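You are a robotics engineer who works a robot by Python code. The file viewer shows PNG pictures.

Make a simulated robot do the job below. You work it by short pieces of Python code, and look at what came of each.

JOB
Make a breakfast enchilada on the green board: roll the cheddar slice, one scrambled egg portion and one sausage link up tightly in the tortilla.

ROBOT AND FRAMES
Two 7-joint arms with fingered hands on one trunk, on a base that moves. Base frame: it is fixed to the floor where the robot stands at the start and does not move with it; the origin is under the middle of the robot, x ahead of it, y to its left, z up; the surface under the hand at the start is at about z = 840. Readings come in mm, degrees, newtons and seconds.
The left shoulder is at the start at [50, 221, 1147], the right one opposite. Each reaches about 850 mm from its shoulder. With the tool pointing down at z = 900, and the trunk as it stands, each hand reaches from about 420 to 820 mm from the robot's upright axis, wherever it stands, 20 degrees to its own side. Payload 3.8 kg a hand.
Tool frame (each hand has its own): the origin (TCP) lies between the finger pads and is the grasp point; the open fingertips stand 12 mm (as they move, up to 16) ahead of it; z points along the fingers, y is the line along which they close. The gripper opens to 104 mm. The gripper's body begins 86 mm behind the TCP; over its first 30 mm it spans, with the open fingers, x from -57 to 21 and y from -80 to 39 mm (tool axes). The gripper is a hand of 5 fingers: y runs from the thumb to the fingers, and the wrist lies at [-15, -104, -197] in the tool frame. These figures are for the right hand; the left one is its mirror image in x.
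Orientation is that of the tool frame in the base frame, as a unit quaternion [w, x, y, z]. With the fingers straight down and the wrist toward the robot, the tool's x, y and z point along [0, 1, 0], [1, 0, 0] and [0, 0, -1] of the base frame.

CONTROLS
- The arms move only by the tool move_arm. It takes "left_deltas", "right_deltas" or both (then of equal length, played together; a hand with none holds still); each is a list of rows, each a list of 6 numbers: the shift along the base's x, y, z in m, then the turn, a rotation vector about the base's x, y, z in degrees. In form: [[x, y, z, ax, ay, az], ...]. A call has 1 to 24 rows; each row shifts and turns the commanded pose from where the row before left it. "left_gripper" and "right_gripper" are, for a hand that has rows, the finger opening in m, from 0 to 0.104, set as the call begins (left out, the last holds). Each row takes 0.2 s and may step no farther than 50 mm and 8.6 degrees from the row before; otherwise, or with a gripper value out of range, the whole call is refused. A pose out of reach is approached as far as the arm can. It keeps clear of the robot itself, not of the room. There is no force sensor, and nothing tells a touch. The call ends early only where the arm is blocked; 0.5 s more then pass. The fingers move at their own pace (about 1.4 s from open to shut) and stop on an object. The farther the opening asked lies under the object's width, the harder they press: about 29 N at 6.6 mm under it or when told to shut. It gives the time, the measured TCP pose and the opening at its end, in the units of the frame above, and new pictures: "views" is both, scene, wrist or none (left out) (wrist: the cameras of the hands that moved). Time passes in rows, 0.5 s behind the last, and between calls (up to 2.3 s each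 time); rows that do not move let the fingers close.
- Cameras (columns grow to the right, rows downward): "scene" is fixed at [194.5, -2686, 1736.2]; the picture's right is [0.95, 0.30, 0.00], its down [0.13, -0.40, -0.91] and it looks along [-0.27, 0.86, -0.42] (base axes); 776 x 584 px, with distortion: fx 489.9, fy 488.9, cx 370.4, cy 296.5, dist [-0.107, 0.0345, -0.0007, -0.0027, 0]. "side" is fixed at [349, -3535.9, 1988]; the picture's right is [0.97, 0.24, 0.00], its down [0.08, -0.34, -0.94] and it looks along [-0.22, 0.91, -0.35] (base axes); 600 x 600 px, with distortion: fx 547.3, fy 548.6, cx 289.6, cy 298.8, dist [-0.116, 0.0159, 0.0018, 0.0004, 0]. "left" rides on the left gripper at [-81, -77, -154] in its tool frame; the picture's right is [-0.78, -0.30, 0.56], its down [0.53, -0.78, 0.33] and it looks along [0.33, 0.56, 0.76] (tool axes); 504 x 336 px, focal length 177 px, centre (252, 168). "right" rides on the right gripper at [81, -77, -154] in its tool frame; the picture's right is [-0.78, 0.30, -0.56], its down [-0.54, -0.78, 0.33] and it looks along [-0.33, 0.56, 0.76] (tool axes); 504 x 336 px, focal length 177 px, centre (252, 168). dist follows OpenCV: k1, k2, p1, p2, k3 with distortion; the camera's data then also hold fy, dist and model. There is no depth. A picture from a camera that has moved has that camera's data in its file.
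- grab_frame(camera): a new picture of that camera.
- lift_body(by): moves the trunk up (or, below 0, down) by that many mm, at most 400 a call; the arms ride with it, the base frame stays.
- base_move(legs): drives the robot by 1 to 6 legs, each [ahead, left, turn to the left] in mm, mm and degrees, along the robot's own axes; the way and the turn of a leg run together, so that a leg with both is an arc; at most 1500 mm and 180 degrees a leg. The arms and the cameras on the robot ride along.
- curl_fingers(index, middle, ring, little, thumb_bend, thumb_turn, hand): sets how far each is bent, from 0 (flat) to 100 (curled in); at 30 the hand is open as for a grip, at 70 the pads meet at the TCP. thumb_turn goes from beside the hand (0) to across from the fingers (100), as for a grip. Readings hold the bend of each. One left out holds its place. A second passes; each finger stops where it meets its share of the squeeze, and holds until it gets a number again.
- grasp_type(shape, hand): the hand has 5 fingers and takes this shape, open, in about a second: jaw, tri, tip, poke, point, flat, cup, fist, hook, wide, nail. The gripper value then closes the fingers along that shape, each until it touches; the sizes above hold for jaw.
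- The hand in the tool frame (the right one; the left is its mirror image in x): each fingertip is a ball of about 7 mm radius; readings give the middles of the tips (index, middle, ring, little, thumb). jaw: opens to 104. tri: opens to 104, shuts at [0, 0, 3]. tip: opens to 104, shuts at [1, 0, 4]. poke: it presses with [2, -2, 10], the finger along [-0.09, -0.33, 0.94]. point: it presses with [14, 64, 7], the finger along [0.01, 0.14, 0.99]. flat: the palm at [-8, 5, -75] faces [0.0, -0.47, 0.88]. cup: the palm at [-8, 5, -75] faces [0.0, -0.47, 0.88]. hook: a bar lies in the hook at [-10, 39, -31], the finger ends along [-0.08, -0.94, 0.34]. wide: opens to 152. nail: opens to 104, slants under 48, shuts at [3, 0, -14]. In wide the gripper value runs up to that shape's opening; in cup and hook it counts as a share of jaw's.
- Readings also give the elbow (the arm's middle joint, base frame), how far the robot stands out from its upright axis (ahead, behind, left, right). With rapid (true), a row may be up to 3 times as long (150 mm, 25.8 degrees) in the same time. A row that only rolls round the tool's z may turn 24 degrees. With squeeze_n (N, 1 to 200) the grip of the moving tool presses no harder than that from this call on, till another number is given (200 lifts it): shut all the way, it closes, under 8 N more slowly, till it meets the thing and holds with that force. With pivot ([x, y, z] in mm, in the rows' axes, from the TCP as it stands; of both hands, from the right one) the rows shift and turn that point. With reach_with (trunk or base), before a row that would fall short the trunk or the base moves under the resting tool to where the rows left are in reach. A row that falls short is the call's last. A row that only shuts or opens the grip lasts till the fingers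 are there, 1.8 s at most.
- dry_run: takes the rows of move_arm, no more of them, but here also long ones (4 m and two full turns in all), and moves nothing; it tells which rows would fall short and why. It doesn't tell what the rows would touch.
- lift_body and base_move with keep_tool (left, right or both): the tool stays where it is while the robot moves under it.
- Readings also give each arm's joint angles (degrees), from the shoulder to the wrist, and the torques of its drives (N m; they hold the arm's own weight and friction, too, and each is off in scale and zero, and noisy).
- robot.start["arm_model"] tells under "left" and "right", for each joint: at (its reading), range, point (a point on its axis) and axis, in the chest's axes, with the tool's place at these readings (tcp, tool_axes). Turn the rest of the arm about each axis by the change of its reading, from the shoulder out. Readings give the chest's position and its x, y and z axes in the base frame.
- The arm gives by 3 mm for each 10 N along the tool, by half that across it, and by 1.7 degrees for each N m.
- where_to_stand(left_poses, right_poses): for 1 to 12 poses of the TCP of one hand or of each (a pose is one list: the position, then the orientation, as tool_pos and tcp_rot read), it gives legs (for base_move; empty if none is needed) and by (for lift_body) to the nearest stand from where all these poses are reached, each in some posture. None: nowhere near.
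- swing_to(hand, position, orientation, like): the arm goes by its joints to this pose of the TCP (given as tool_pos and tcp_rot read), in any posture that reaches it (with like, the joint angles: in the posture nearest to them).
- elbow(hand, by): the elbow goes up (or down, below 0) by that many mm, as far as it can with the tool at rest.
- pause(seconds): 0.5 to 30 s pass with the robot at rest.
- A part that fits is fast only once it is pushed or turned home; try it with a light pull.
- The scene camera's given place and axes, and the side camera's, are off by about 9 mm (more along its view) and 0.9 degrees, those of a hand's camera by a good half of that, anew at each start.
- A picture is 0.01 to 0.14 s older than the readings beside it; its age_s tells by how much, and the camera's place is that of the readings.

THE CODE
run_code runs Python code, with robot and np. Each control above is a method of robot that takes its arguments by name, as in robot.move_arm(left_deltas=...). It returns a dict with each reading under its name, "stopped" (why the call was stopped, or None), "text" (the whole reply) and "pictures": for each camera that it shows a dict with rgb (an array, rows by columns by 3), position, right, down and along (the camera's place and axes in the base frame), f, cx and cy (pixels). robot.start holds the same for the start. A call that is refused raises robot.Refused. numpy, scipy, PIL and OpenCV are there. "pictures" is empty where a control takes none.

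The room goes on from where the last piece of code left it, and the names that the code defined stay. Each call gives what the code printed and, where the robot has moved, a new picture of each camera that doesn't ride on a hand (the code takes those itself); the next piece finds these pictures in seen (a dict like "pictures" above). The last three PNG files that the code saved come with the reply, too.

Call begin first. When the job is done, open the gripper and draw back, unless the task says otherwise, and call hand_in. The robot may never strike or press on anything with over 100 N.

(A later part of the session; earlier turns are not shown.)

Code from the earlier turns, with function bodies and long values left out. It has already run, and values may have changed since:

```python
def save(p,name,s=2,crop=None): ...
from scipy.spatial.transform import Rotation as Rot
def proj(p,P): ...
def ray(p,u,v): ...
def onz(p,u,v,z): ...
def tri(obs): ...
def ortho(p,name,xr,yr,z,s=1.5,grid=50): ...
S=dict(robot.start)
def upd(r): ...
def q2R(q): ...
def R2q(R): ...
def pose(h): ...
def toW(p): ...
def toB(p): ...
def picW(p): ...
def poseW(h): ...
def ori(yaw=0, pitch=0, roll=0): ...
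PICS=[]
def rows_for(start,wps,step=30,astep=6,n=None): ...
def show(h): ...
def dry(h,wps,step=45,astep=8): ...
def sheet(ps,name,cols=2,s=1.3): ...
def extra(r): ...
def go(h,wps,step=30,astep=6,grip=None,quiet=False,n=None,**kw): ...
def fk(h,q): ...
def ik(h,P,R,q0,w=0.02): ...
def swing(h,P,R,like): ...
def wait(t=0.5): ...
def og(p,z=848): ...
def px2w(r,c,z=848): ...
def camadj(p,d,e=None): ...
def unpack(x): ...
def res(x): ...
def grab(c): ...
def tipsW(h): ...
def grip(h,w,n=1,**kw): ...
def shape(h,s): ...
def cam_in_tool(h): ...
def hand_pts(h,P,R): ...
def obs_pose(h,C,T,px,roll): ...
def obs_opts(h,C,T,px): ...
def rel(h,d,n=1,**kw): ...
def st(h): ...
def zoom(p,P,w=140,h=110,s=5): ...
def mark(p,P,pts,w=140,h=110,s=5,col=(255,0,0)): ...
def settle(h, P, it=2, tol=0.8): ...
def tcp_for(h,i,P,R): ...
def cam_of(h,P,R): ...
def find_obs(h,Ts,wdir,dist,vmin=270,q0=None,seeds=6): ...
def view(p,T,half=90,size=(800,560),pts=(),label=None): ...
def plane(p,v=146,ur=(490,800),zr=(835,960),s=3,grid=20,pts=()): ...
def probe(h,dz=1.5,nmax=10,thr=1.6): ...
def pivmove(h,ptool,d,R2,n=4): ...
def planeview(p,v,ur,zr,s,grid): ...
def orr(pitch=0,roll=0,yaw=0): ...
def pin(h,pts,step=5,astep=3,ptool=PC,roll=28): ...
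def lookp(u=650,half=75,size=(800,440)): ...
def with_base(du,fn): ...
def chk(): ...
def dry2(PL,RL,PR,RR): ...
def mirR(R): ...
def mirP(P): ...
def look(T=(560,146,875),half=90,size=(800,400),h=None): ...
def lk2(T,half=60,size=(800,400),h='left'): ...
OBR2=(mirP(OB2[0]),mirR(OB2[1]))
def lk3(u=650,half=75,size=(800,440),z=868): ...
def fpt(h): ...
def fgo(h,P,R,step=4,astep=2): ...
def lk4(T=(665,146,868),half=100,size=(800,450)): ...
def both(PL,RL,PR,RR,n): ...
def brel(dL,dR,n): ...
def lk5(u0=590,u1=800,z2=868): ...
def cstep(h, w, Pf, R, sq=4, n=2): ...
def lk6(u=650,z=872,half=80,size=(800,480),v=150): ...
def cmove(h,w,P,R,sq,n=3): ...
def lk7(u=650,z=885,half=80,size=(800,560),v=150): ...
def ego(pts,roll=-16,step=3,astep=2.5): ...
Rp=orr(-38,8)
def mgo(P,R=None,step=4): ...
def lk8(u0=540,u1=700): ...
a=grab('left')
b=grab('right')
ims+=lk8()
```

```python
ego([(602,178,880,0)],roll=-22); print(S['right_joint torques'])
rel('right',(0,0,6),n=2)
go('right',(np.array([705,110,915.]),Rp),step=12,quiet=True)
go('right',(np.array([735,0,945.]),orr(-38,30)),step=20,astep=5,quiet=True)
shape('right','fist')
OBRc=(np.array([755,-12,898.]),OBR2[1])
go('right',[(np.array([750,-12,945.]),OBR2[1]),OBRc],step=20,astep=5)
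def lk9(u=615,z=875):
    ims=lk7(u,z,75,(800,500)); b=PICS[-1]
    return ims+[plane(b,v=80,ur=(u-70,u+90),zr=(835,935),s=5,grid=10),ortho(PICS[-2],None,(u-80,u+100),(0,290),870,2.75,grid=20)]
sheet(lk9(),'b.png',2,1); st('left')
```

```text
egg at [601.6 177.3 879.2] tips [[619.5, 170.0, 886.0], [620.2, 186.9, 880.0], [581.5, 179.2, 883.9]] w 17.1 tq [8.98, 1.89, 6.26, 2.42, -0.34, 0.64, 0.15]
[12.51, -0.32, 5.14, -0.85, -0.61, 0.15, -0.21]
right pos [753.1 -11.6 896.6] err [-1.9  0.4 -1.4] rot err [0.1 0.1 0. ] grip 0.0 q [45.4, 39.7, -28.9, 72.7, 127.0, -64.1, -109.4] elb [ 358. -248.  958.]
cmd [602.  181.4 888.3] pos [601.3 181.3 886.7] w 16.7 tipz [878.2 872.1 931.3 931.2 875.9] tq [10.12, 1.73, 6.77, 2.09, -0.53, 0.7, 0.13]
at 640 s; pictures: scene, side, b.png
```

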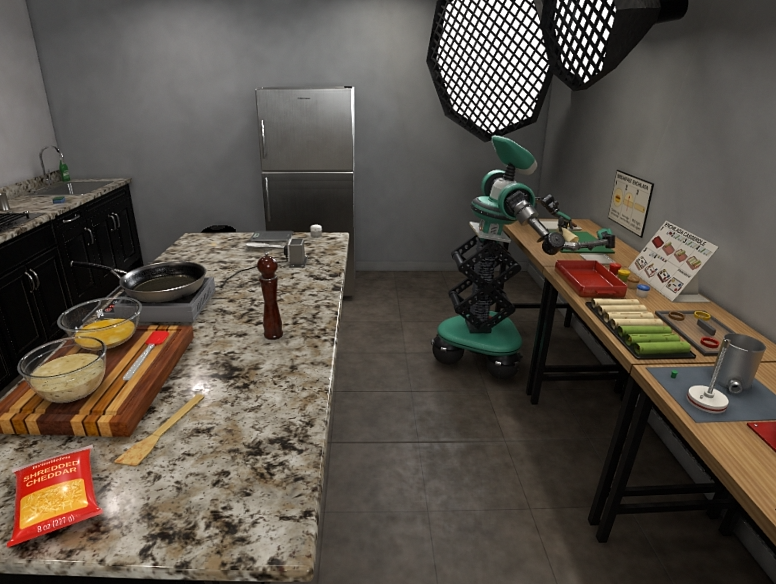

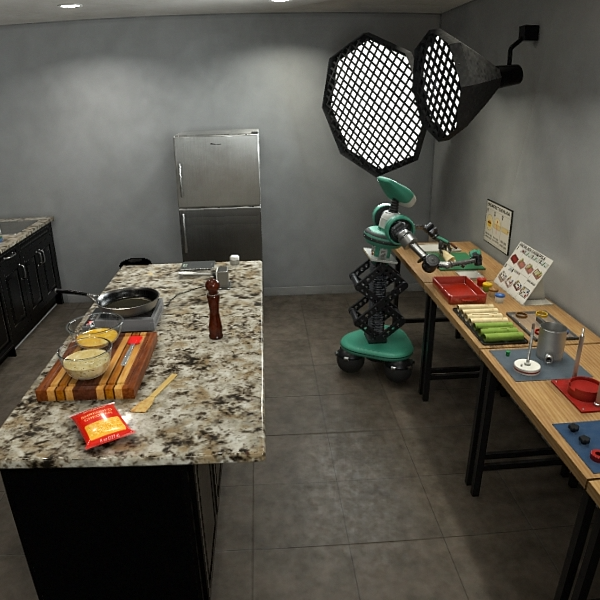

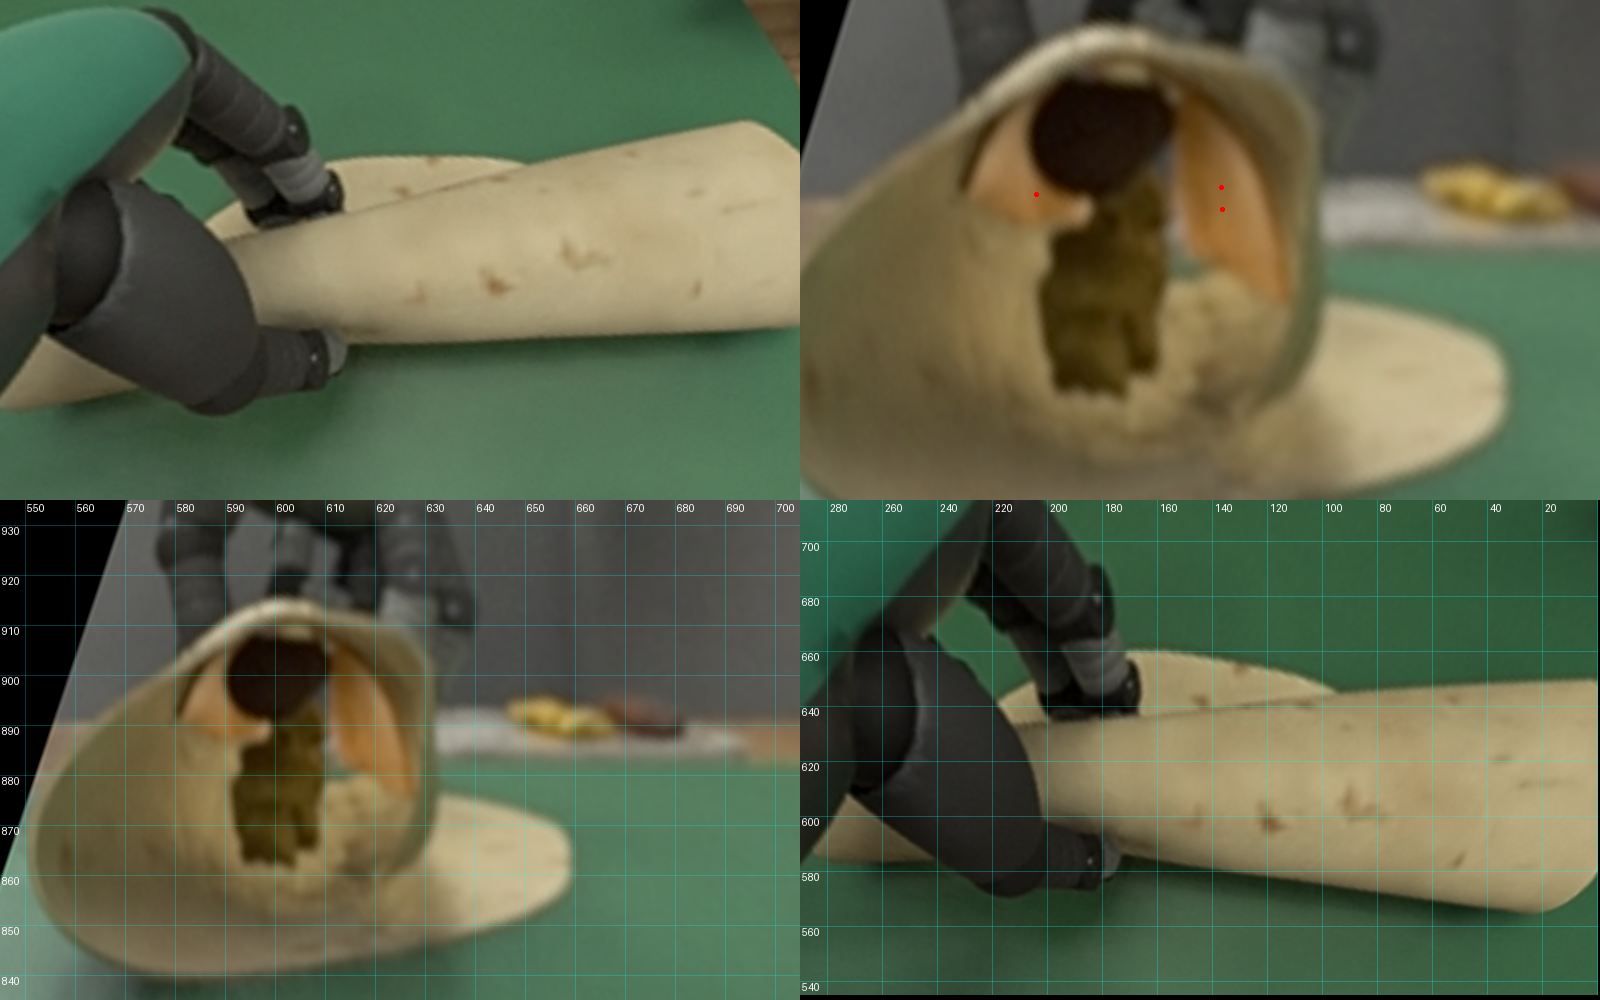

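```python
def foot(phi,F=(600.5,866),r=13.2,dz=0):
    a=np.radians(phi); return (F[0]+9*a+r*np.sin(a),178,F[1]+r*np.cos(a)+dz,-phi)
ego([foot(10),foot(20)],roll=-19,step=2,astep=2)
ims=lk7(620,875,75,(800,500))
ego([foot(30),foot(38)],roll=-16,step=2,astep=2)
ims+=lk7(620,875,75,(800,500))
sheet(ims,'b.png',2,1); show('left')
```

```text
egg at [607.1 178.2 877. ] tips [[626.8, 170.8, 878.6], [625.0, 187.7, 871.8], [590.1, 181.3, 888.1]] w 17.0 tq [10.38, 0.83, 5.3, 1.08, 0.3, 0.08, -0.01]
egg at [613.5 177.6 877.6] tips [[630.9, 170.6, 873.2], [629.2, 187.1, 867.5], [599.7, 181.1, 893.4]] w 17.4 tq [11.26, -0.13, 4.94, 1.44, 0.31, -0.14, 0.03]
left pos [618.8 180.1 884.4] err [-1.2 -0.3  1.2] rot err [-0.1 -0.2  0.3] grip 17.4 q [73.7, 30.8, -63.3, 93.4, 75.7, -92.7, 65.7] elb [ 444.  498. 1030.]
at 645 s; pictures: scene, side, b.png
```

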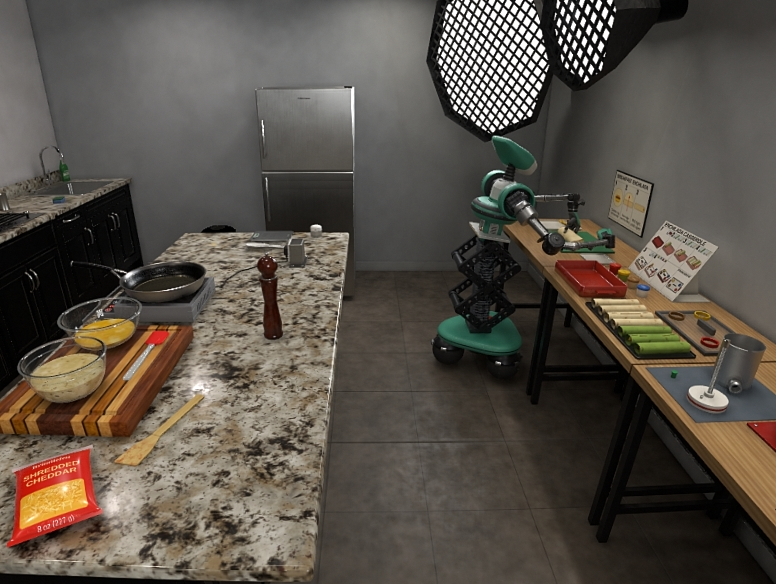

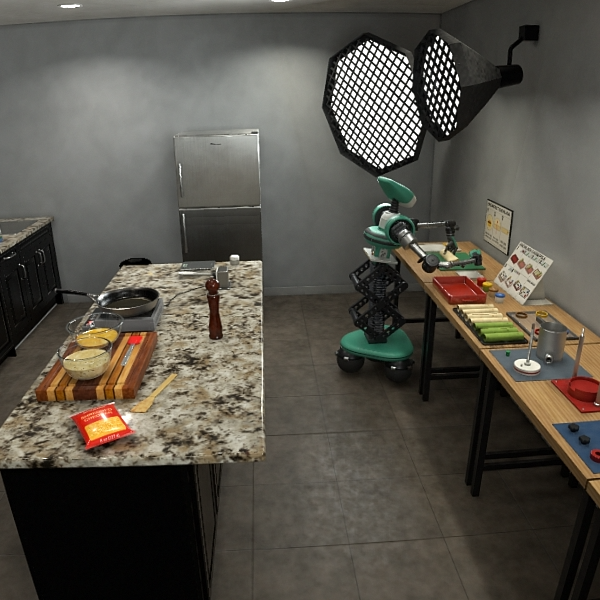

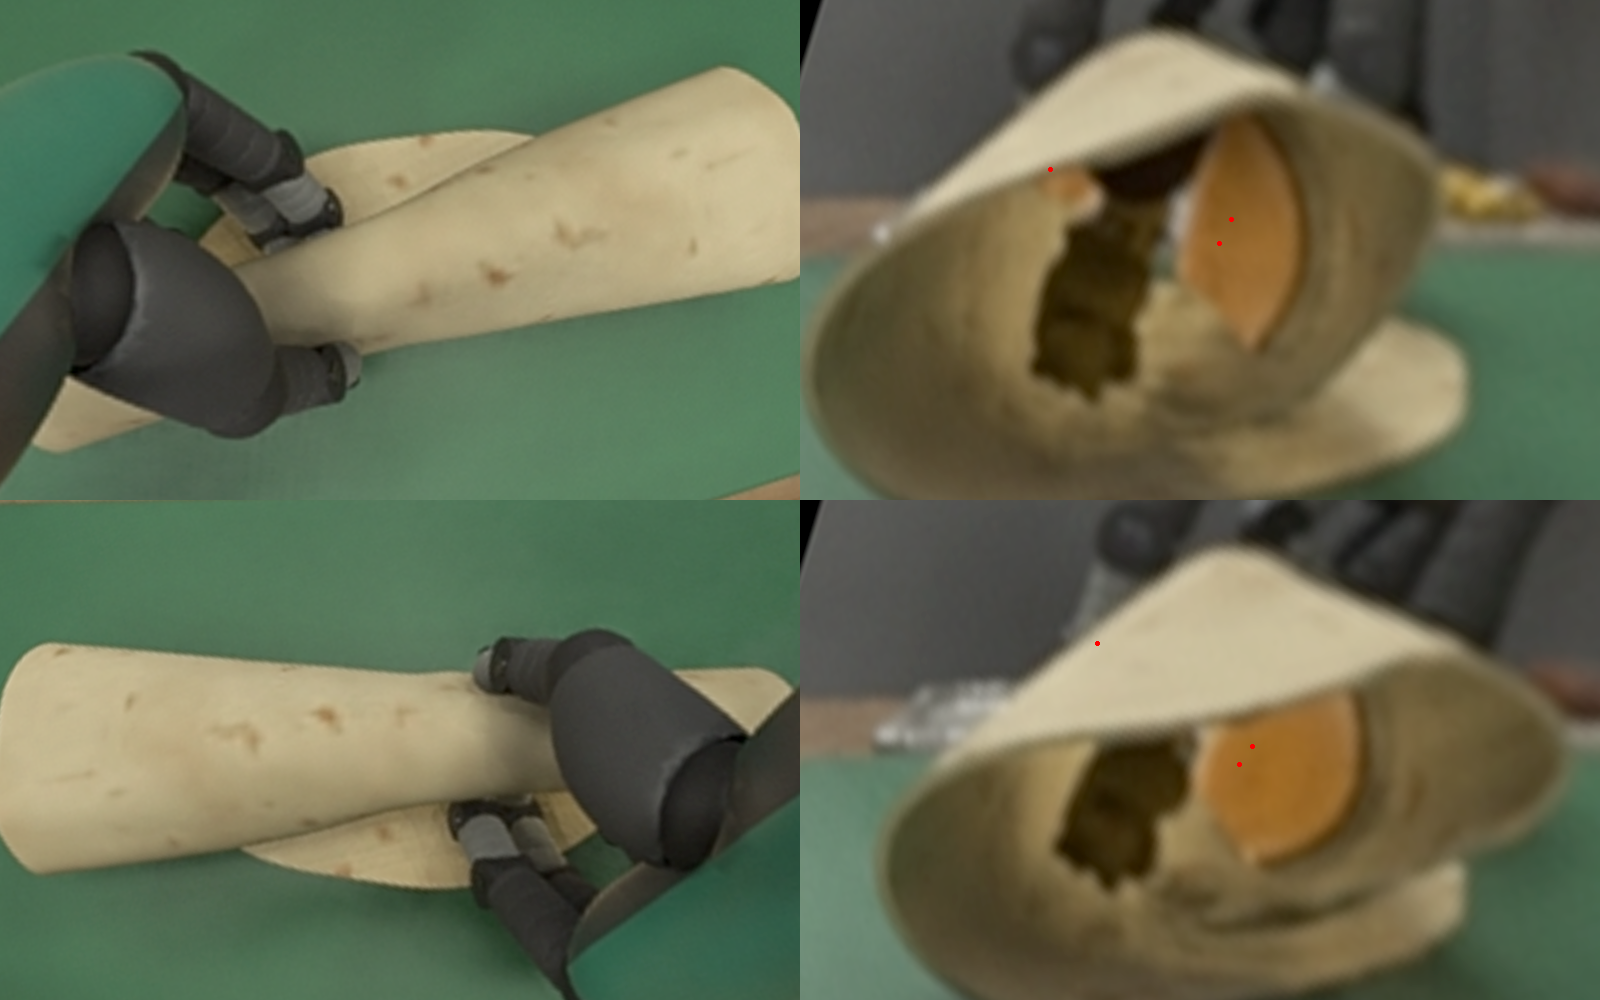

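```python
ego([foot(30,dz=1),foot(20,dz=2),foot(8,dz=3)],roll=-19,step=2.5,astep=2.5)
ims=lk7(612,878,75,(800,500))
ego([(608,178,890,-6),(612,178,895,-2)],roll=-23,step=2.5,astep=2.5)
ims+=lk7(612,882,75,(800,500))
sheet(ims,'b.png',2,1); show('left')
```

```text
egg at [601.6 178.4 881. ] tips [[618.9, 171.7, 886.1], [620.2, 188.0, 879.5], [582.9, 180.6, 887.9]] w 16.9 tq [11.65, 0.67, 7.06, 2.07, -0.39, 0.54, 0.13]
egg at [609.5 177.  893.5] tips [[626.1, 170.8, 900.9], [628.1, 186.6, 893.5], [590.1, 179.5, 898.2]] w 16.9 tq [11.18, 1.48, 7.28, 1.87, -0.4, 0.63, 0.13]
left pos [609.8 180.5 901.8] err [-2.5 -1.  -1.5] rot err [ 0.1  0.1 -0.1] grip 16.9 q [64.8, 47.8, -64.1, 126.8, 43.4, -72.4, 81.0] elb [ 384.  571. 1021.]
at 651 s; pictures: scene, side, b.png
```

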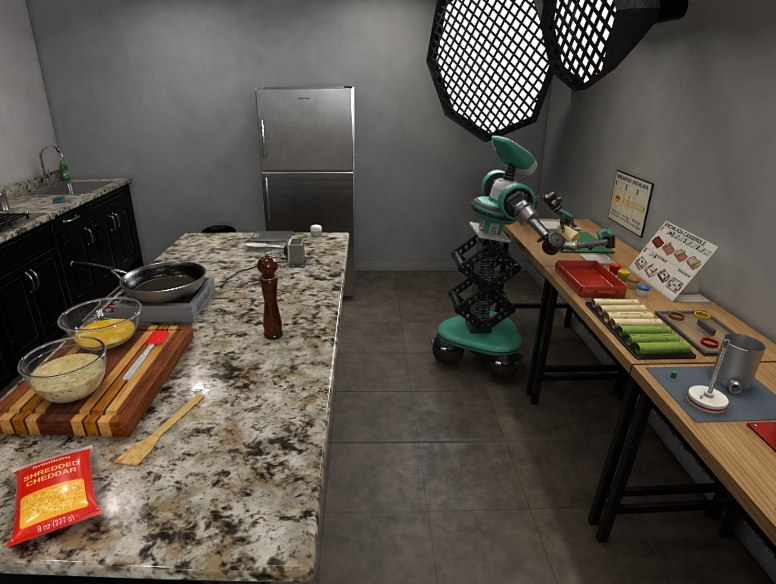

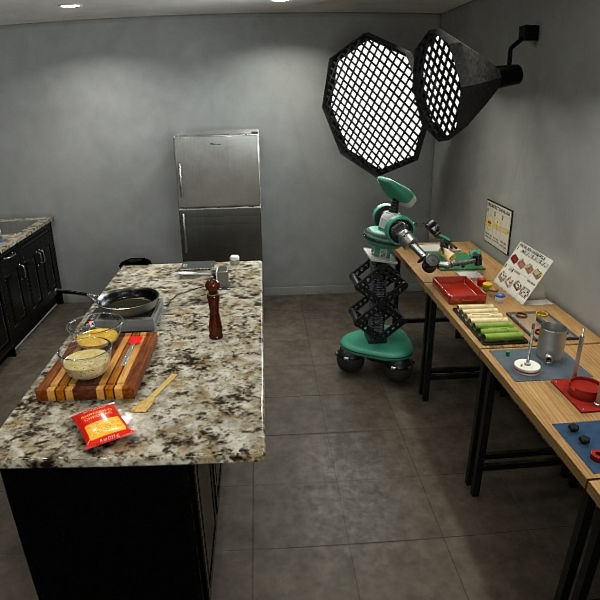

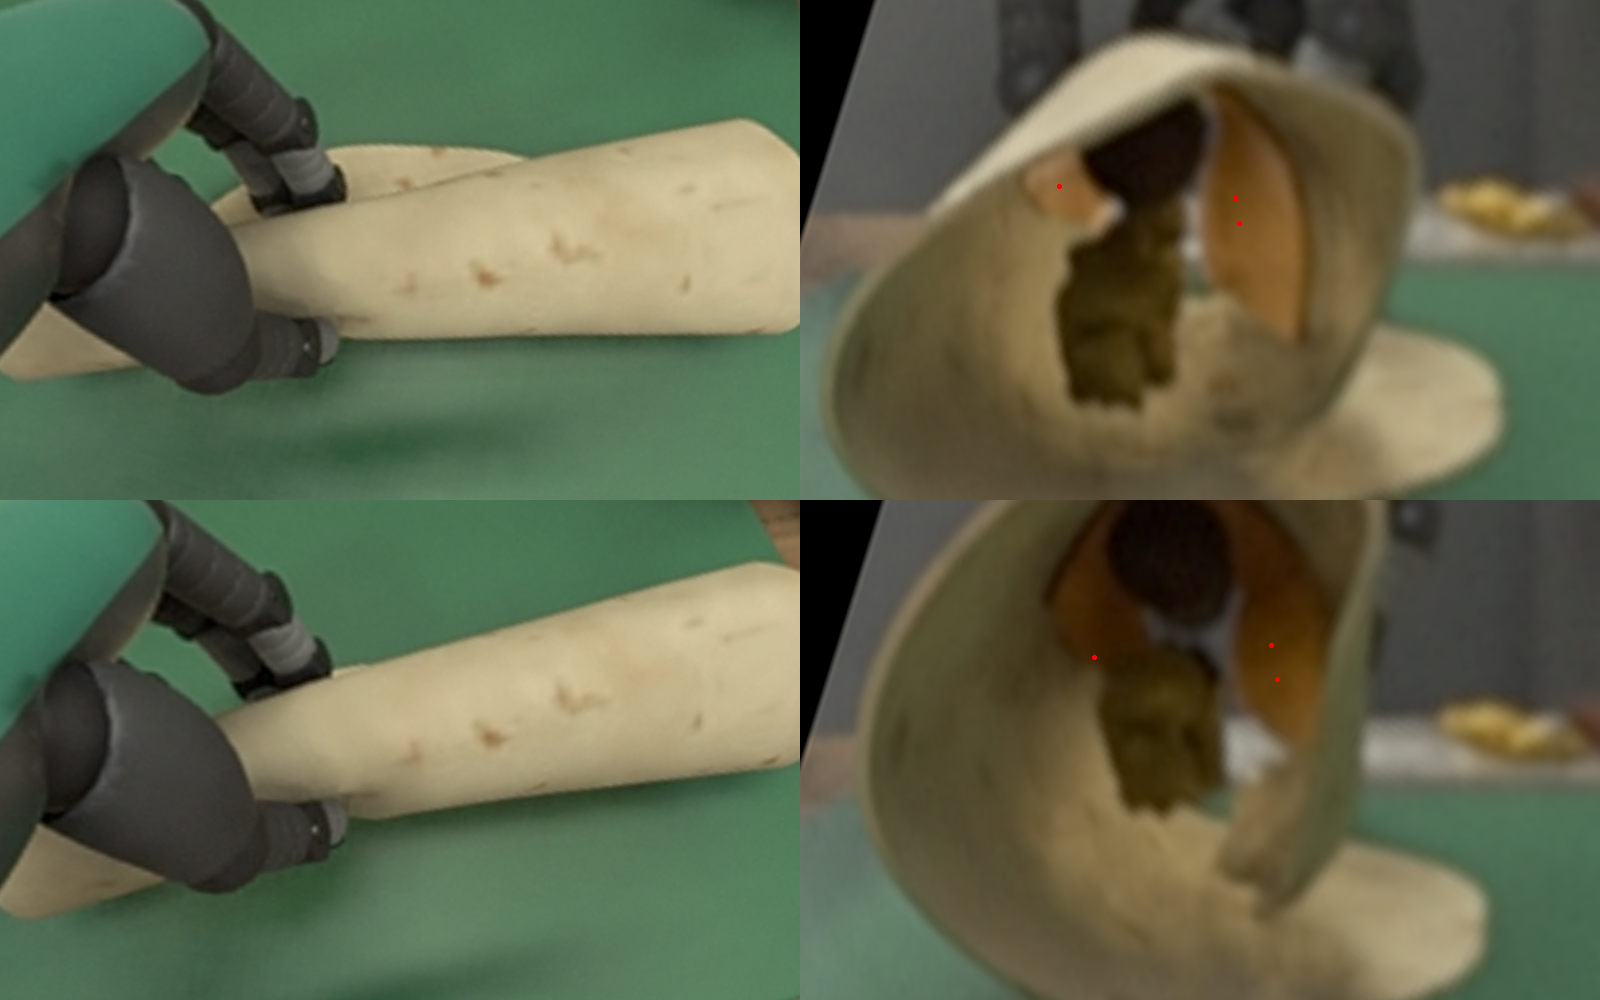

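```python
def spheres(h,P,R,el=None):
    m=np.array([1,1,1]) if h=='right' else np.array([-1,1,1])
    L=[]
    def seg(a,b,r,n,name):
        for t in np.linspace(0,1,n): L.append((P+R.apply((np.array(a)*(1-t)+np.array(b)*t)*m),r,name))
    seg((81,-77,-154),(81,-77,-154),26,1,'cam'); seg((81,-77,-154),(10,-85,-165),12,5,'brk')
    seg((-17,5,-85),(-15,-104,-197),40,6,'body'); seg((0,-35,-45),(0,-50,-90),20,3,'thumb')
    w=P+R.apply(np.array([-15,-104,-197])*m)
    if el is not None:
        for t in np.linspace(0,1,8): L.append((w*(1-t)+np.array(el)*t,36,'fore'))
    return L
def clear(PL,RL_,PR,RR_,elL=(390,570,1020),elR=(450,-220,1090)):
    A=spheres('left',np.array(PL,float),RL_,elL);B=spheres('right',np.array(PR,float),RR_,elR)
    d=[(np.linalg.norm(a[0]-b[0])-a[1]-b[1],a[2],b[2]) for a in A for b in B]
    x=min(d); return round(x[0],1),x[1],x[2]
for pl in (0,8,15):
  for rl in (-20,-26):
    for pr,rr,vr in ((-10,10,135),(-15,10,135),(-15,5,135),(-10,20,130),(-20,5,138),(-10,15,120)):
        print(pl,rl,'|',pr,rr,vr,clear((612,181,902),orr(pl,rl),(614,vr,890),orr(pr,rr)))
```

```text
0 -20 | -10 10 135 (np.float64(-8.5), 'cam', 'brk')
0 -20 | -15 10 135 (np.float64(4.6), 'cam', 'cam')
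0 -20 | -15 5 135 (np.float64(-6.0), 'body', 'cam')
0 -20 | -10 20 130 (np.float64(-18.6), 'cam', 'cam')
0 -20 | -20 5 138 (np.float64(-1.5), 'body', 'cam')
0 -20 | -10 15 120 (np.float64(-19.1), 'cam', 'cam')
0 -26 | -10 10 135 (np.float64(-16.5), 'cam', 'cam')
0 -26 | -15 10 135 (np.float64(-2.6), 'cam', 'cam')
0 -26 | -15 5 135 (np.float64(2.4), 'cam', 'cam')
0 -26 | -10 20 130 (np.float64(-12.0), 'cam', 'cam')
0 -26 | -20 5 138 (np.float64(10.5), 'body', 'cam')
0 -26 | -10 15 120 (np.float64(-14.7), 'cam', 'cam')
8 -20 | -10 10 135 (np.float64(10.4), 'body', 'cam')
8 -20 | -15 10 135 (np.float64(16.2), 'body', 'cam')
8 -20 | -15 5 135 (np.float64(3.5), 'body', 'cam')
8 -20 | -10 20 130 (np.float64(5.6), 'cam', 'cam')
8 -20 | -20 5 138 (np.float64(10.3), 'body', 'cam')
8 -20 | -10 15 120 (np.float64(4.5), 'cam', 'cam')
8 -26 | -10 10 135 (np.float64(4.8), 'cam', 'cam')
8 -26 | -15 10 135 (np.float64(20.3), 'cam', 'cam')
8 -26 | -15 5 135 (np.float64(15.3), 'body', 'cam')
8 -26 | -10 20 130 (np.float64(9.6), 'cam', 'cam')
8 -26 | -20 5 138 (np.float64(20.7), 'body', 'cam')
8 -26 | -10 15 120 (np.float64(7.1), 'cam', 'cam')
15 -20 | -10 10 135 (np.float64(18.4), 'body', 'cam')
15 -20 | -15 10 135 (np.float64(26.2), 'body', 'cam')
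15 -20 | -15 5 135 (np.float64(14.4), 'body', 'cam')
15 -20 | -10 20 130 (np.float64(27.1), 'cam', 'cam')
15 -20 | -20 5 138 (np.float64(20.2), 'body', 'cam')
15 -20 | -10 15 120 (np.float64(25.8), 'cam', 'cam')
15 -26 | -10 10 135 (np.float64(25.1), 'cam', 'cam')
15 -26 | -15 10 135 (np.float64(36.7), 'body', 'cam')
15 -26 | -15 5 135 (np.float64(24.7), 'body', 'cam')
15 -26 | -10 20 130 (np.float64(30.0), 'cam', 'cam')
15 -26 | -20 5 138 (np.float64(28.5), 'body', 'cam')
15 -26 | -10 15 120 (np.float64(27.7), 'cam', 'cam')
at 651 s; pictures: none, as the robot has not moved
```

```python
for pl in (-15,-20,-25):
  for rl in (-20,-25):
    for pr,rr,vr in ((5,10,135),(10,10,135),(10,15,132),(10,20,130),(5,20,130),(12,5,135)):
        print(pl,rl,'|',pr,rr,vr,clear((630,181,900),orr(pl,rl),(624,vr,888),orr(pr,rr),elL=(440,520,1030),elR=(430,-240,1080)))
dry('right',[(np.array([750,-12,960.]),OBR2[1]),(np.array([680,20,985.]),orr(0,28)),(np.array([625,100,975.]),orr(10,15)),(np.array([620,125,930.]),orr(10,15)),(np.array([624,132,885.]),orr(10,15))])
```

```text
-15 -20 | 5 10 135 (np.float64(27.7), 'body', 'cam')
-15 -20 | 10 10 135 (np.float64(35.0), 'thumb', 'body')
-15 -20 | 10 15 132 (np.float64(41.9), 'cam', 'cam')
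-15 -20 | 10 20 130 (np.float64(40.3), 'cam', 'cam')
-15 -20 | 5 20 130 (np.float64(23.9), 'cam', 'cam')
-15 -20 | 12 5 135 (np.float64(28.3), 'thumb', 'body')
-15 -25 | 5 10 135 (np.float64(28.9), 'cam', 'cam')
-15 -25 | 10 10 135 (np.float64(38.9), 'thumb', 'body')
-15 -25 | 10 15 132 (np.float64(42.0), 'cam', 'cam')
-15 -25 | 10 20 130 (np.float64(43.1), 'cam', 'cam')
-15 -25 | 5 20 130 (np.float64(27.0), 'cam', 'cam')
-15 -25 | 12 5 135 (np.float64(32.1), 'thumb', 'body')
-20 -20 | 5 10 135 (np.float64(35.0), 'thumb', 'body')
-20 -20 | 10 10 135 (np.float64(34.4), 'thumb', 'body')
-20 -20 | 10 15 132 (np.float64(43.8), 'thumb', 'body')
-20 -20 | 10 20 130 (np.float64(51.3), 'thumb', 'thumb')
-20 -20 | 5 20 130 (np.float64(39.5), 'cam', 'cam')
-20 -20 | 12 5 135 (np.float64(27.8), 'thumb', 'body')
-20 -25 | 5 10 135 (np.float64(38.9), 'thumb', 'body')
-20 -25 | 10 10 135 (np.float64(38.3), 'thumb', 'body')
-20 -25 | 10 15 132 (np.float64(47.6), 'thumb', 'body')
-20 -25 | 10 20 130 (np.float64(54.0), 'thumb', 'thumb')
-20 -25 | 5 20 130 (np.float64(42.4), 'cam', 'cam')
-20 -25 | 12 5 135 (np.float64(31.6), 'thumb', 'body')
-25 -20 | 5 10 135 (np.float64(34.4), 'thumb', 'body')
-25 -20 | 10 10 135 (np.float64(34.1), 'thumb', 'body')
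-25 -20 | 10 15 132 (np.float64(43.5), 'thumb', 'body')
-25 -20 | 10 20 130 (np.float64(51.8), 'thumb', 'body')
-25 -20 | 5 20 130 (np.float64(51.2), 'thumb', 'thumb')
-25 -20 | 12 5 135 (np.float64(27.6), 'thumb', 'body')
-25 -25 | 5 10 135 (np.float64(38.2), 'thumb', 'body')
-25 -25 | 10 10 135 (np.float64(37.9), 'thumb', 'body')
-25 -25 | 10 15 132 (np.float64(47.3), 'thumb', 'body')
-25 -25 | 10 20 130 (np.float64(55.5), 'thumb', 'body')
-25 -25 | 5 20 130 (np.float64(53.8), 'thumb', 'thumb')
-25 -25 | 12 5 135 (np.float64(31.4), 'thumb', 'body')
every row is in reach
right fingertips at the last pose, as now bent (base frame): [[544.0, 296.0, 939.0], [546.0, 283.0, 934.0], [549.0, 266.0, 934.0], [552.0, 254.0, 936.0], [564.0, 327.0, 909.0]]
at 651 s; pictures: scene, side
```

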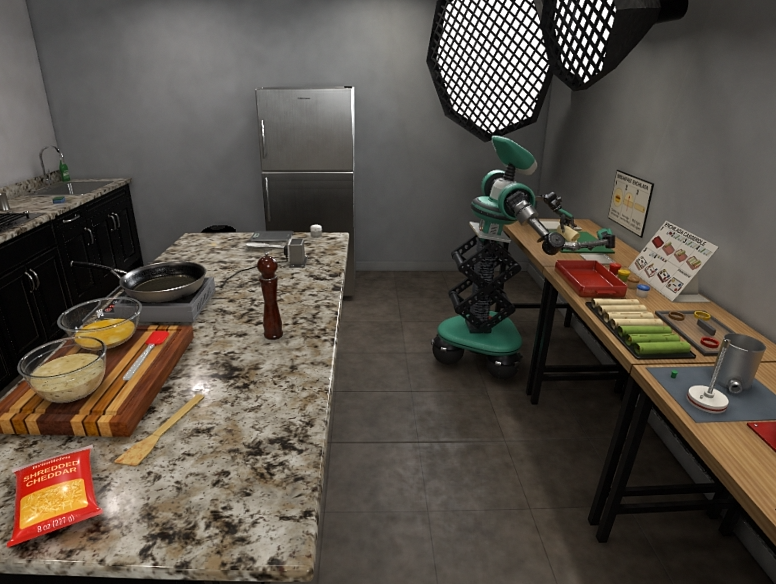

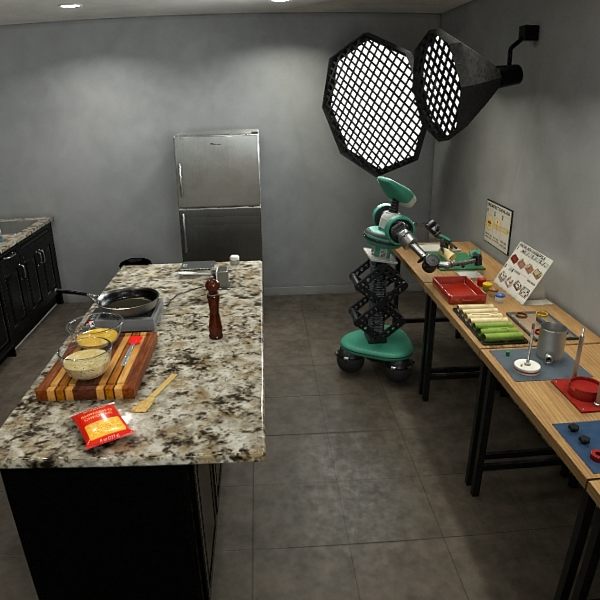

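```python
ego([(620,178,894,-9),(628,178,893,-17)],roll=-19,step=3,astep=2.5)
go('right',(np.array([768,-12,896.]),OBR2[1]),step=10,quiet=True)
sheet(lk9(622,885),'b.png',2,1); print(PICS[-1]['position'])
```

```text
egg at [626.4 177.5 893. ] tips [[644.3, 170.8, 895.3], [644.5, 187.0, 888.6], [609.0, 179.7, 902.7]] w 16.9 tq [13.02, 0.31, 7.44, 1.44, -0.09, 0.56, 0.12]
[ 625.65643055 -153.7926306   908.18363782]
at 654 s; pictures: scene, side, b.png
```

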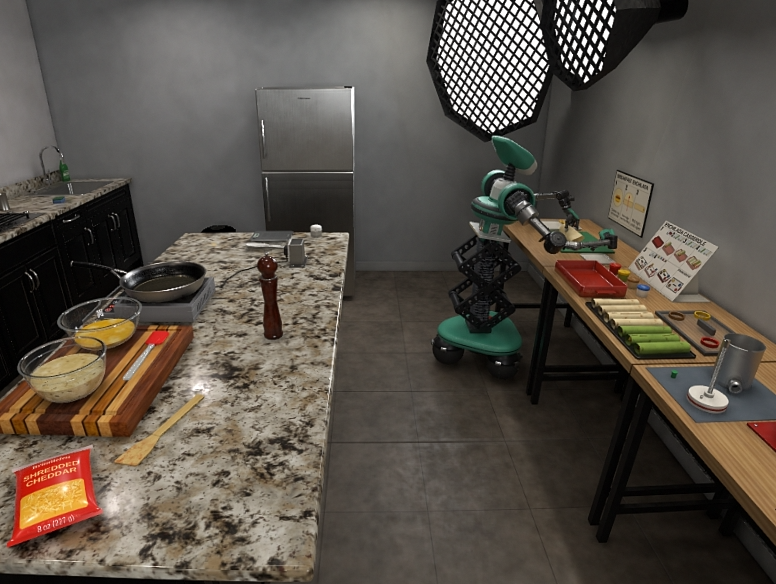

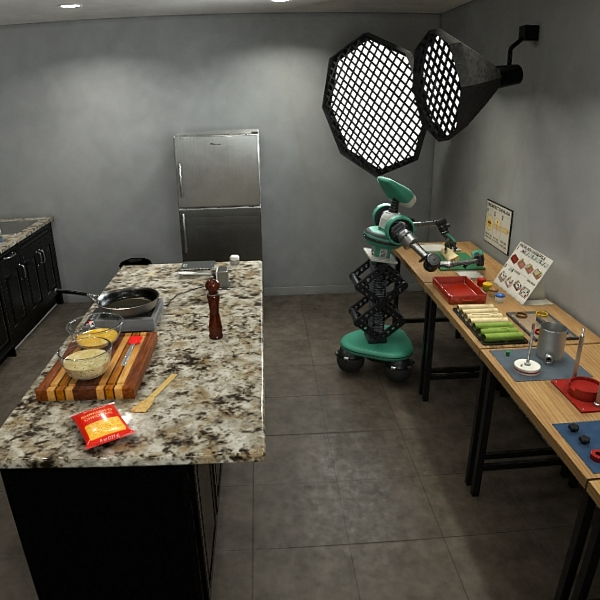

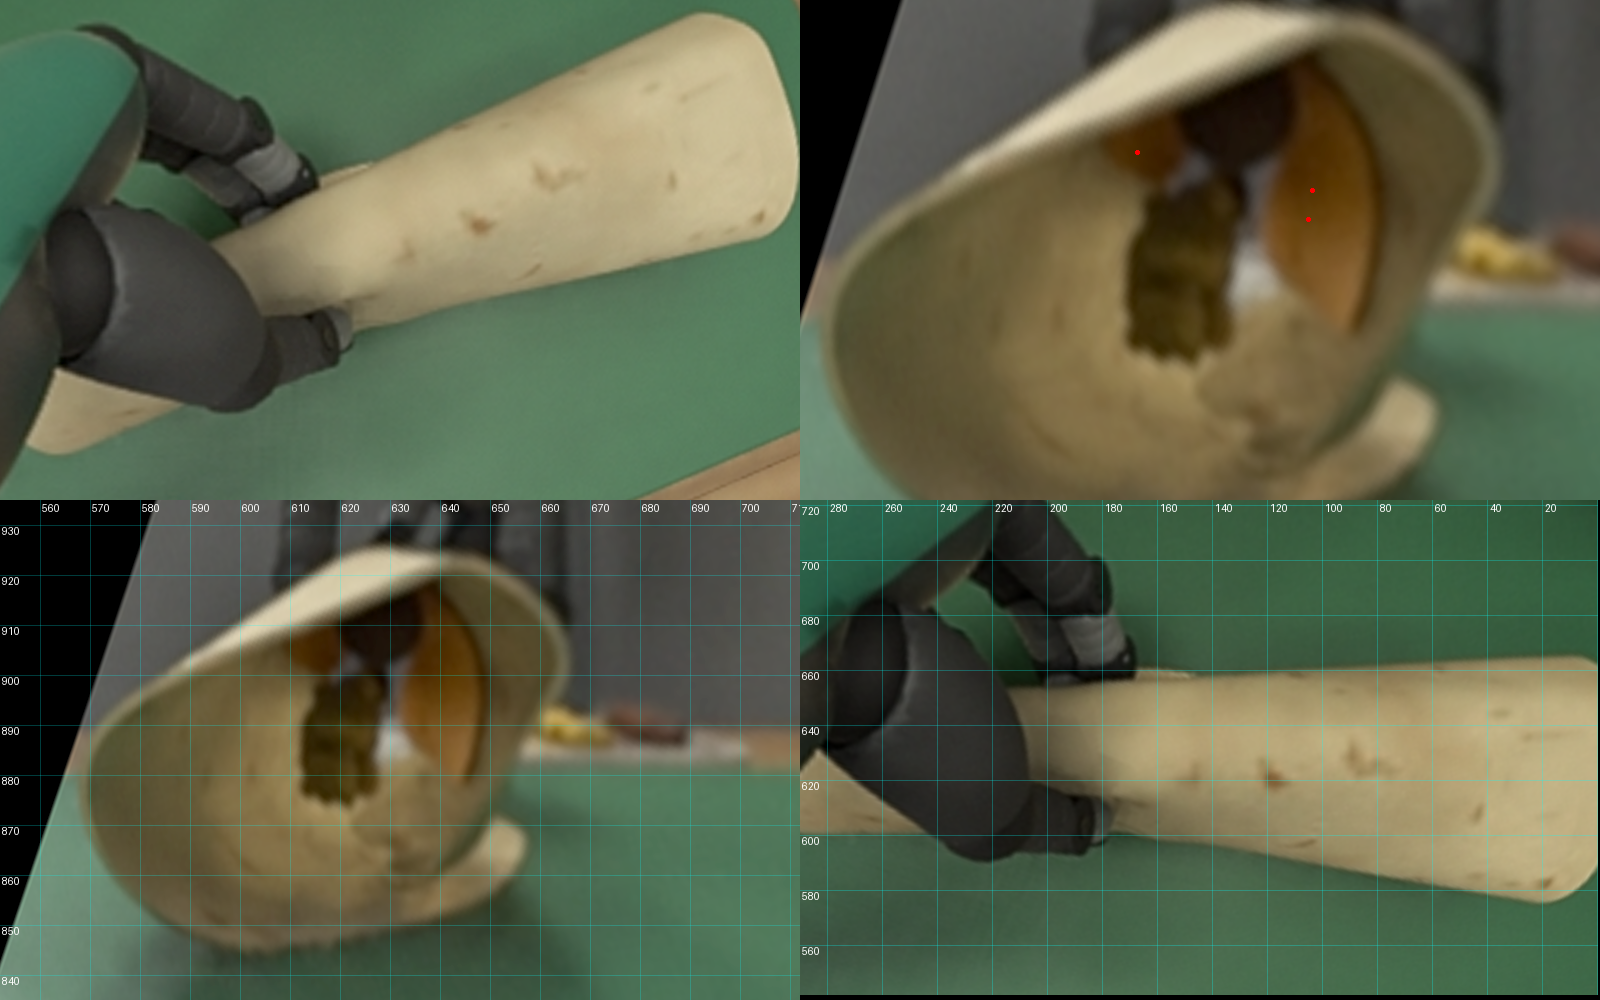

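```python
RR=orr(5,10); PLc,RLc=poseW('left'); elL=toW(S['left_elbow'])
way=[(np.array([755,-15,965.]),OBR2[1]),(np.array([680,0,985.]),orr(0,28)),(np.array([620,60,980.]),orr(10,15)),(np.array([618,118,955.]),orr(9,11)),(np.array([622,133,915.]),orr(6,10)),(np.array([623,135,888.]),RR)]
for (P0,R0_),(P1,R1) in zip(way[:-1],way[1:]):
    for t in (0.33,0.66,1):
        Rk=Rot.from_rotvec((R1*R0_.inv()).as_rotvec()*t)*R0_; print(np.round(P0+(P1-P0)*t),clear(PLc,RLc,P0+(P1-P0)*t,Rk,elL=elL,elR=(430,-240,1080)))
dry('right',way)
```

```text
[730. -10. 972.] (np.float64(175.9), 'cam', 'body')
[706.  -5. 978.] (np.float64(144.0), 'cam', 'cam')
[680.   0. 985.] (np.float64(118.4), 'cam', 'cam')
[660.  20. 983.] (np.float64(89.5), 'cam', 'cam')
[640.  40. 982.] (np.float64(70.1), 'cam', 'cam')
[620.  60. 980.] (np.float64(64.7), 'cam', 'cam')
[619.  79. 972.] (np.float64(51.9), 'cam', 'cam')
[619.  98. 964.] (np.float64(35.1), 'cam', 'body')
[618. 118. 955.] (np.float64(17.5), 'cam', 'body')
[619. 123. 942.] (np.float64(18.3), 'cam', 'body')
[621. 128. 929.] (np.float64(20.5), 'cam', 'body')
[622. 133. 915.] (np.float64(21.4), 'cam', 'body')
[622. 134. 906.] (np.float64(26.1), 'cam', 'body')
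[623. 134. 897.] (np.float64(30.3), 'body', 'cam')
[623. 135. 888.] (np.float64(31.5), 'body', 'cam')
every row is in reach
right fingertips at the last pose, as now bent (base frame): [[545.0, 305.0, 944.0], [547.0, 291.0, 940.0], [550.0, 275.0, 942.0], [553.0, 262.0, 944.0], [564.0, 332.0, 910.0]]
at 654 s; pictures: scene, side
```

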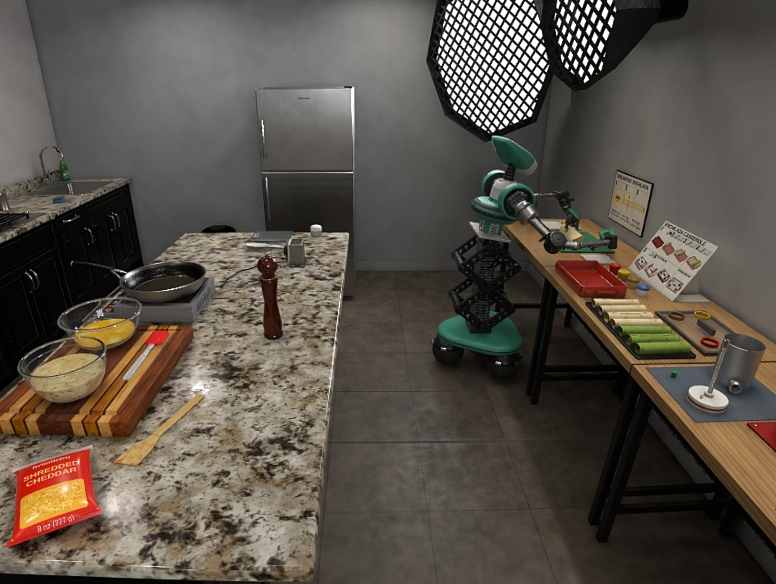

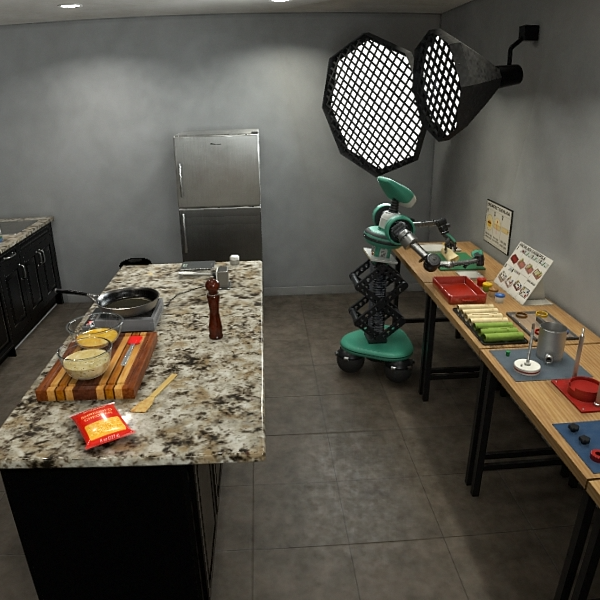

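```python
go('right',way[:2],step=20,astep=5,quiet=True)
shape('right','jaw'); grip('right',80,squeeze_n=20); print(S['right_fingertips'])
w2=[(np.array([620,60,980.]),orr(11,19)),(np.array([620,115,958.]),orr(11,17))]
for P,R in w2+[(np.array([623,130,915.]),orr(8,14))]: print(clear(PLc,RLc,P,R,elL=elL))
go('right',w2,step=15,astep=4)
go('right',(np.array([624,128,925.]),orr(8,14)),step=8,astep=3); print(np.round(tipsW('right'),1)); st('left')
a=grab('left');b=grab('right')
sheet([a,b],'a.png',2,1.6)
```

```text
[[6.9, 47.3, 4.4], [-10.5, 48.7, 3.6], [-26.8, 48.5, -0.2], [-43.0, 48.0, -14.7], [0.0, -47.7, 3.4]]
(np.float64(73.3), 'cam', 'cam')
(np.float64(30.6), 'cam', 'body')
(np.float64(33.5), 'cam', 'body')
right pos [619.2 112.2 958.8] err [-0.8 -2.8  0.8] rot err [ 0.2 -0.   0.2] grip 79.7 q [70.0, 47.0, -64.0, 133.1, 33.9, -80.0, 81.9] elb [ 397. -267. 1036.]
right pos [621.9 126.7 926.9] err [-2.1 -1.3  1.9] rot err [ 0.4 -0.2  0.2] grip 79.7 q [69.1, 42.0, -67.4, 128.5, 31.6, -82.1, 81.3] elb [ 411. -247. 1023.]
[[669.1 134.6 931.1]
 [669.3 117.9 927.1]
 [670.9 100.8 927.4]
 [669.1  81.5 937.2]
 [575.2 127.4 916.9]]
cmd [630.5 180.9 901.1] pos [628.9 180.8 901.1] w 16.9 tipz [888.3 881.7 947.1 947.9 895.7] tq [12.61, 1.01, 7.05, 1.58, -0.13, 0.67, 0.07]
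at 667 s; pictures: scene, side, a.png
```

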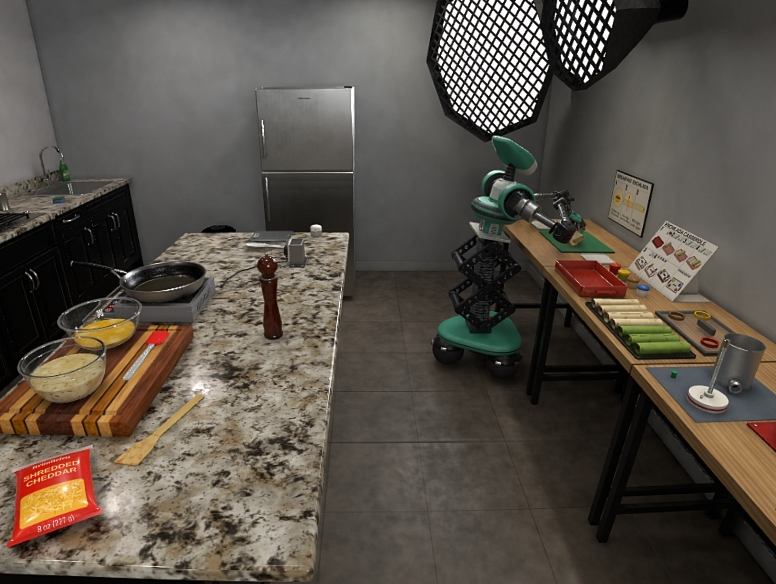

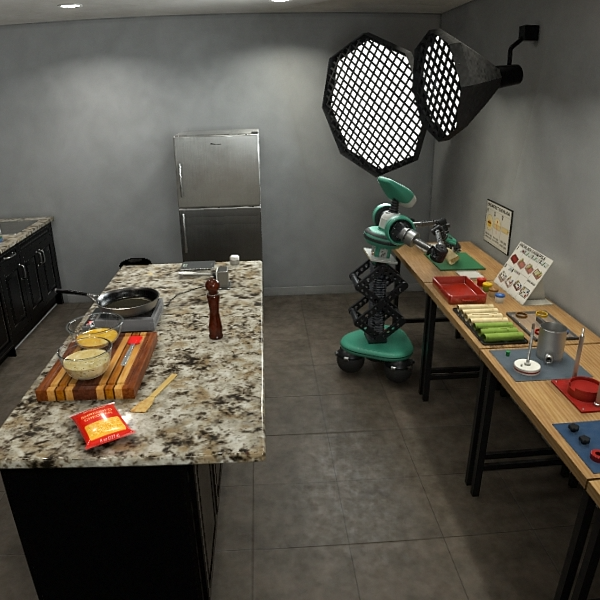

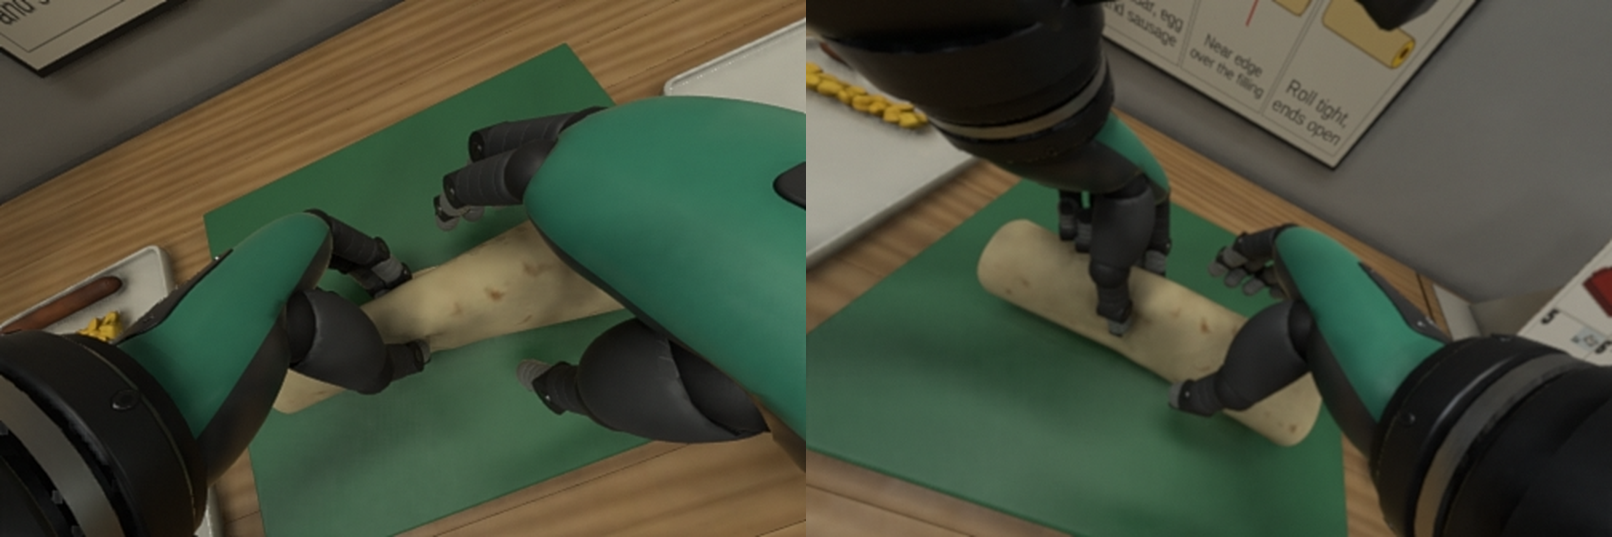

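```python
go('right',(np.array([623,136,900.]),orr(5,11)),step=6,astep=3)
cmove('right',62,(622.5,137,899),orr(4,10),4,n=2)
cmove('right',48,(621.5,137,895),orr(4,10),4,n=2)
ims=lk4((620,140,890),half=130)
cmove('right',36,(621,137,891),orr(4,10),4,n=2)
cmove('right',28,(620.5,137,888),orr(4,10),4,n=2)
ims+=lk4((620,140,890),half=130); st('left'); print(np.round(tipsW('right'),1),S['right_bend'])
sheet(ims,'b.png',2,1)
```

```text
right pos [620.6 133.2 898.7] err [-2.4 -2.8 -1.3] rot err [ 0.1 -0.2  0.1] grip 79.7 q [68.6, 38.3, -69.9, 125.0, 30.8, -84.6, 80.5] elb [ 417. -231. 1011.]
right tips [[657.4, 141.3, 898.7], [659.3, 124.0, 895.9], [581.7, 135.0, 894.0]] w 61.1 tq [12.22, 0.56, 8.12, 1.39, -0.91, 0.25, -0.17]
right tips [[652.7, 141.9, 893.4], [652.6, 125.6, 890.6], [588.3, 136.7, 888.5]] w 48.6 tq [11.89, 0.61, 8.06, 1.53, -0.86, 0.21, -0.17]
right tips [[643.5, 141.6, 889.3], [645.1, 124.8, 887.1], [597.0, 136.1, 886.5]] w 34.4 tq [11.96, 0.37, 8.08, 1.55, -0.77, 0.19, -0.21]
right tips [[641.9, 142.2, 886.9], [640.4, 126.0, 884.6], [601.6, 136.7, 884.5]] w 28.1 tq [11.4, 0.36, 7.74, 1.56, -0.64, 0.26, -0.2]
cmd [630.5 180.9 901.1] pos [628.7 180.9 900.8] w 16.7 tipz [888.5 881.4 946.8 947.6 896.4] tq [13.4, 0.64, 7.97, 1.52, -0.32, 0.75, 0.22]
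[[641.9 142.2 886.9]
 [640.4 126.  884.6]
 [637.1 109.7 883.4]
 [637.5  91.3 893.7]
 [601.6 136.7 884.5]] [59.0, 60.0, 63.0, 63.0, 60.0, 100.0]
at 674 s; pictures: scene, side, b.png
```

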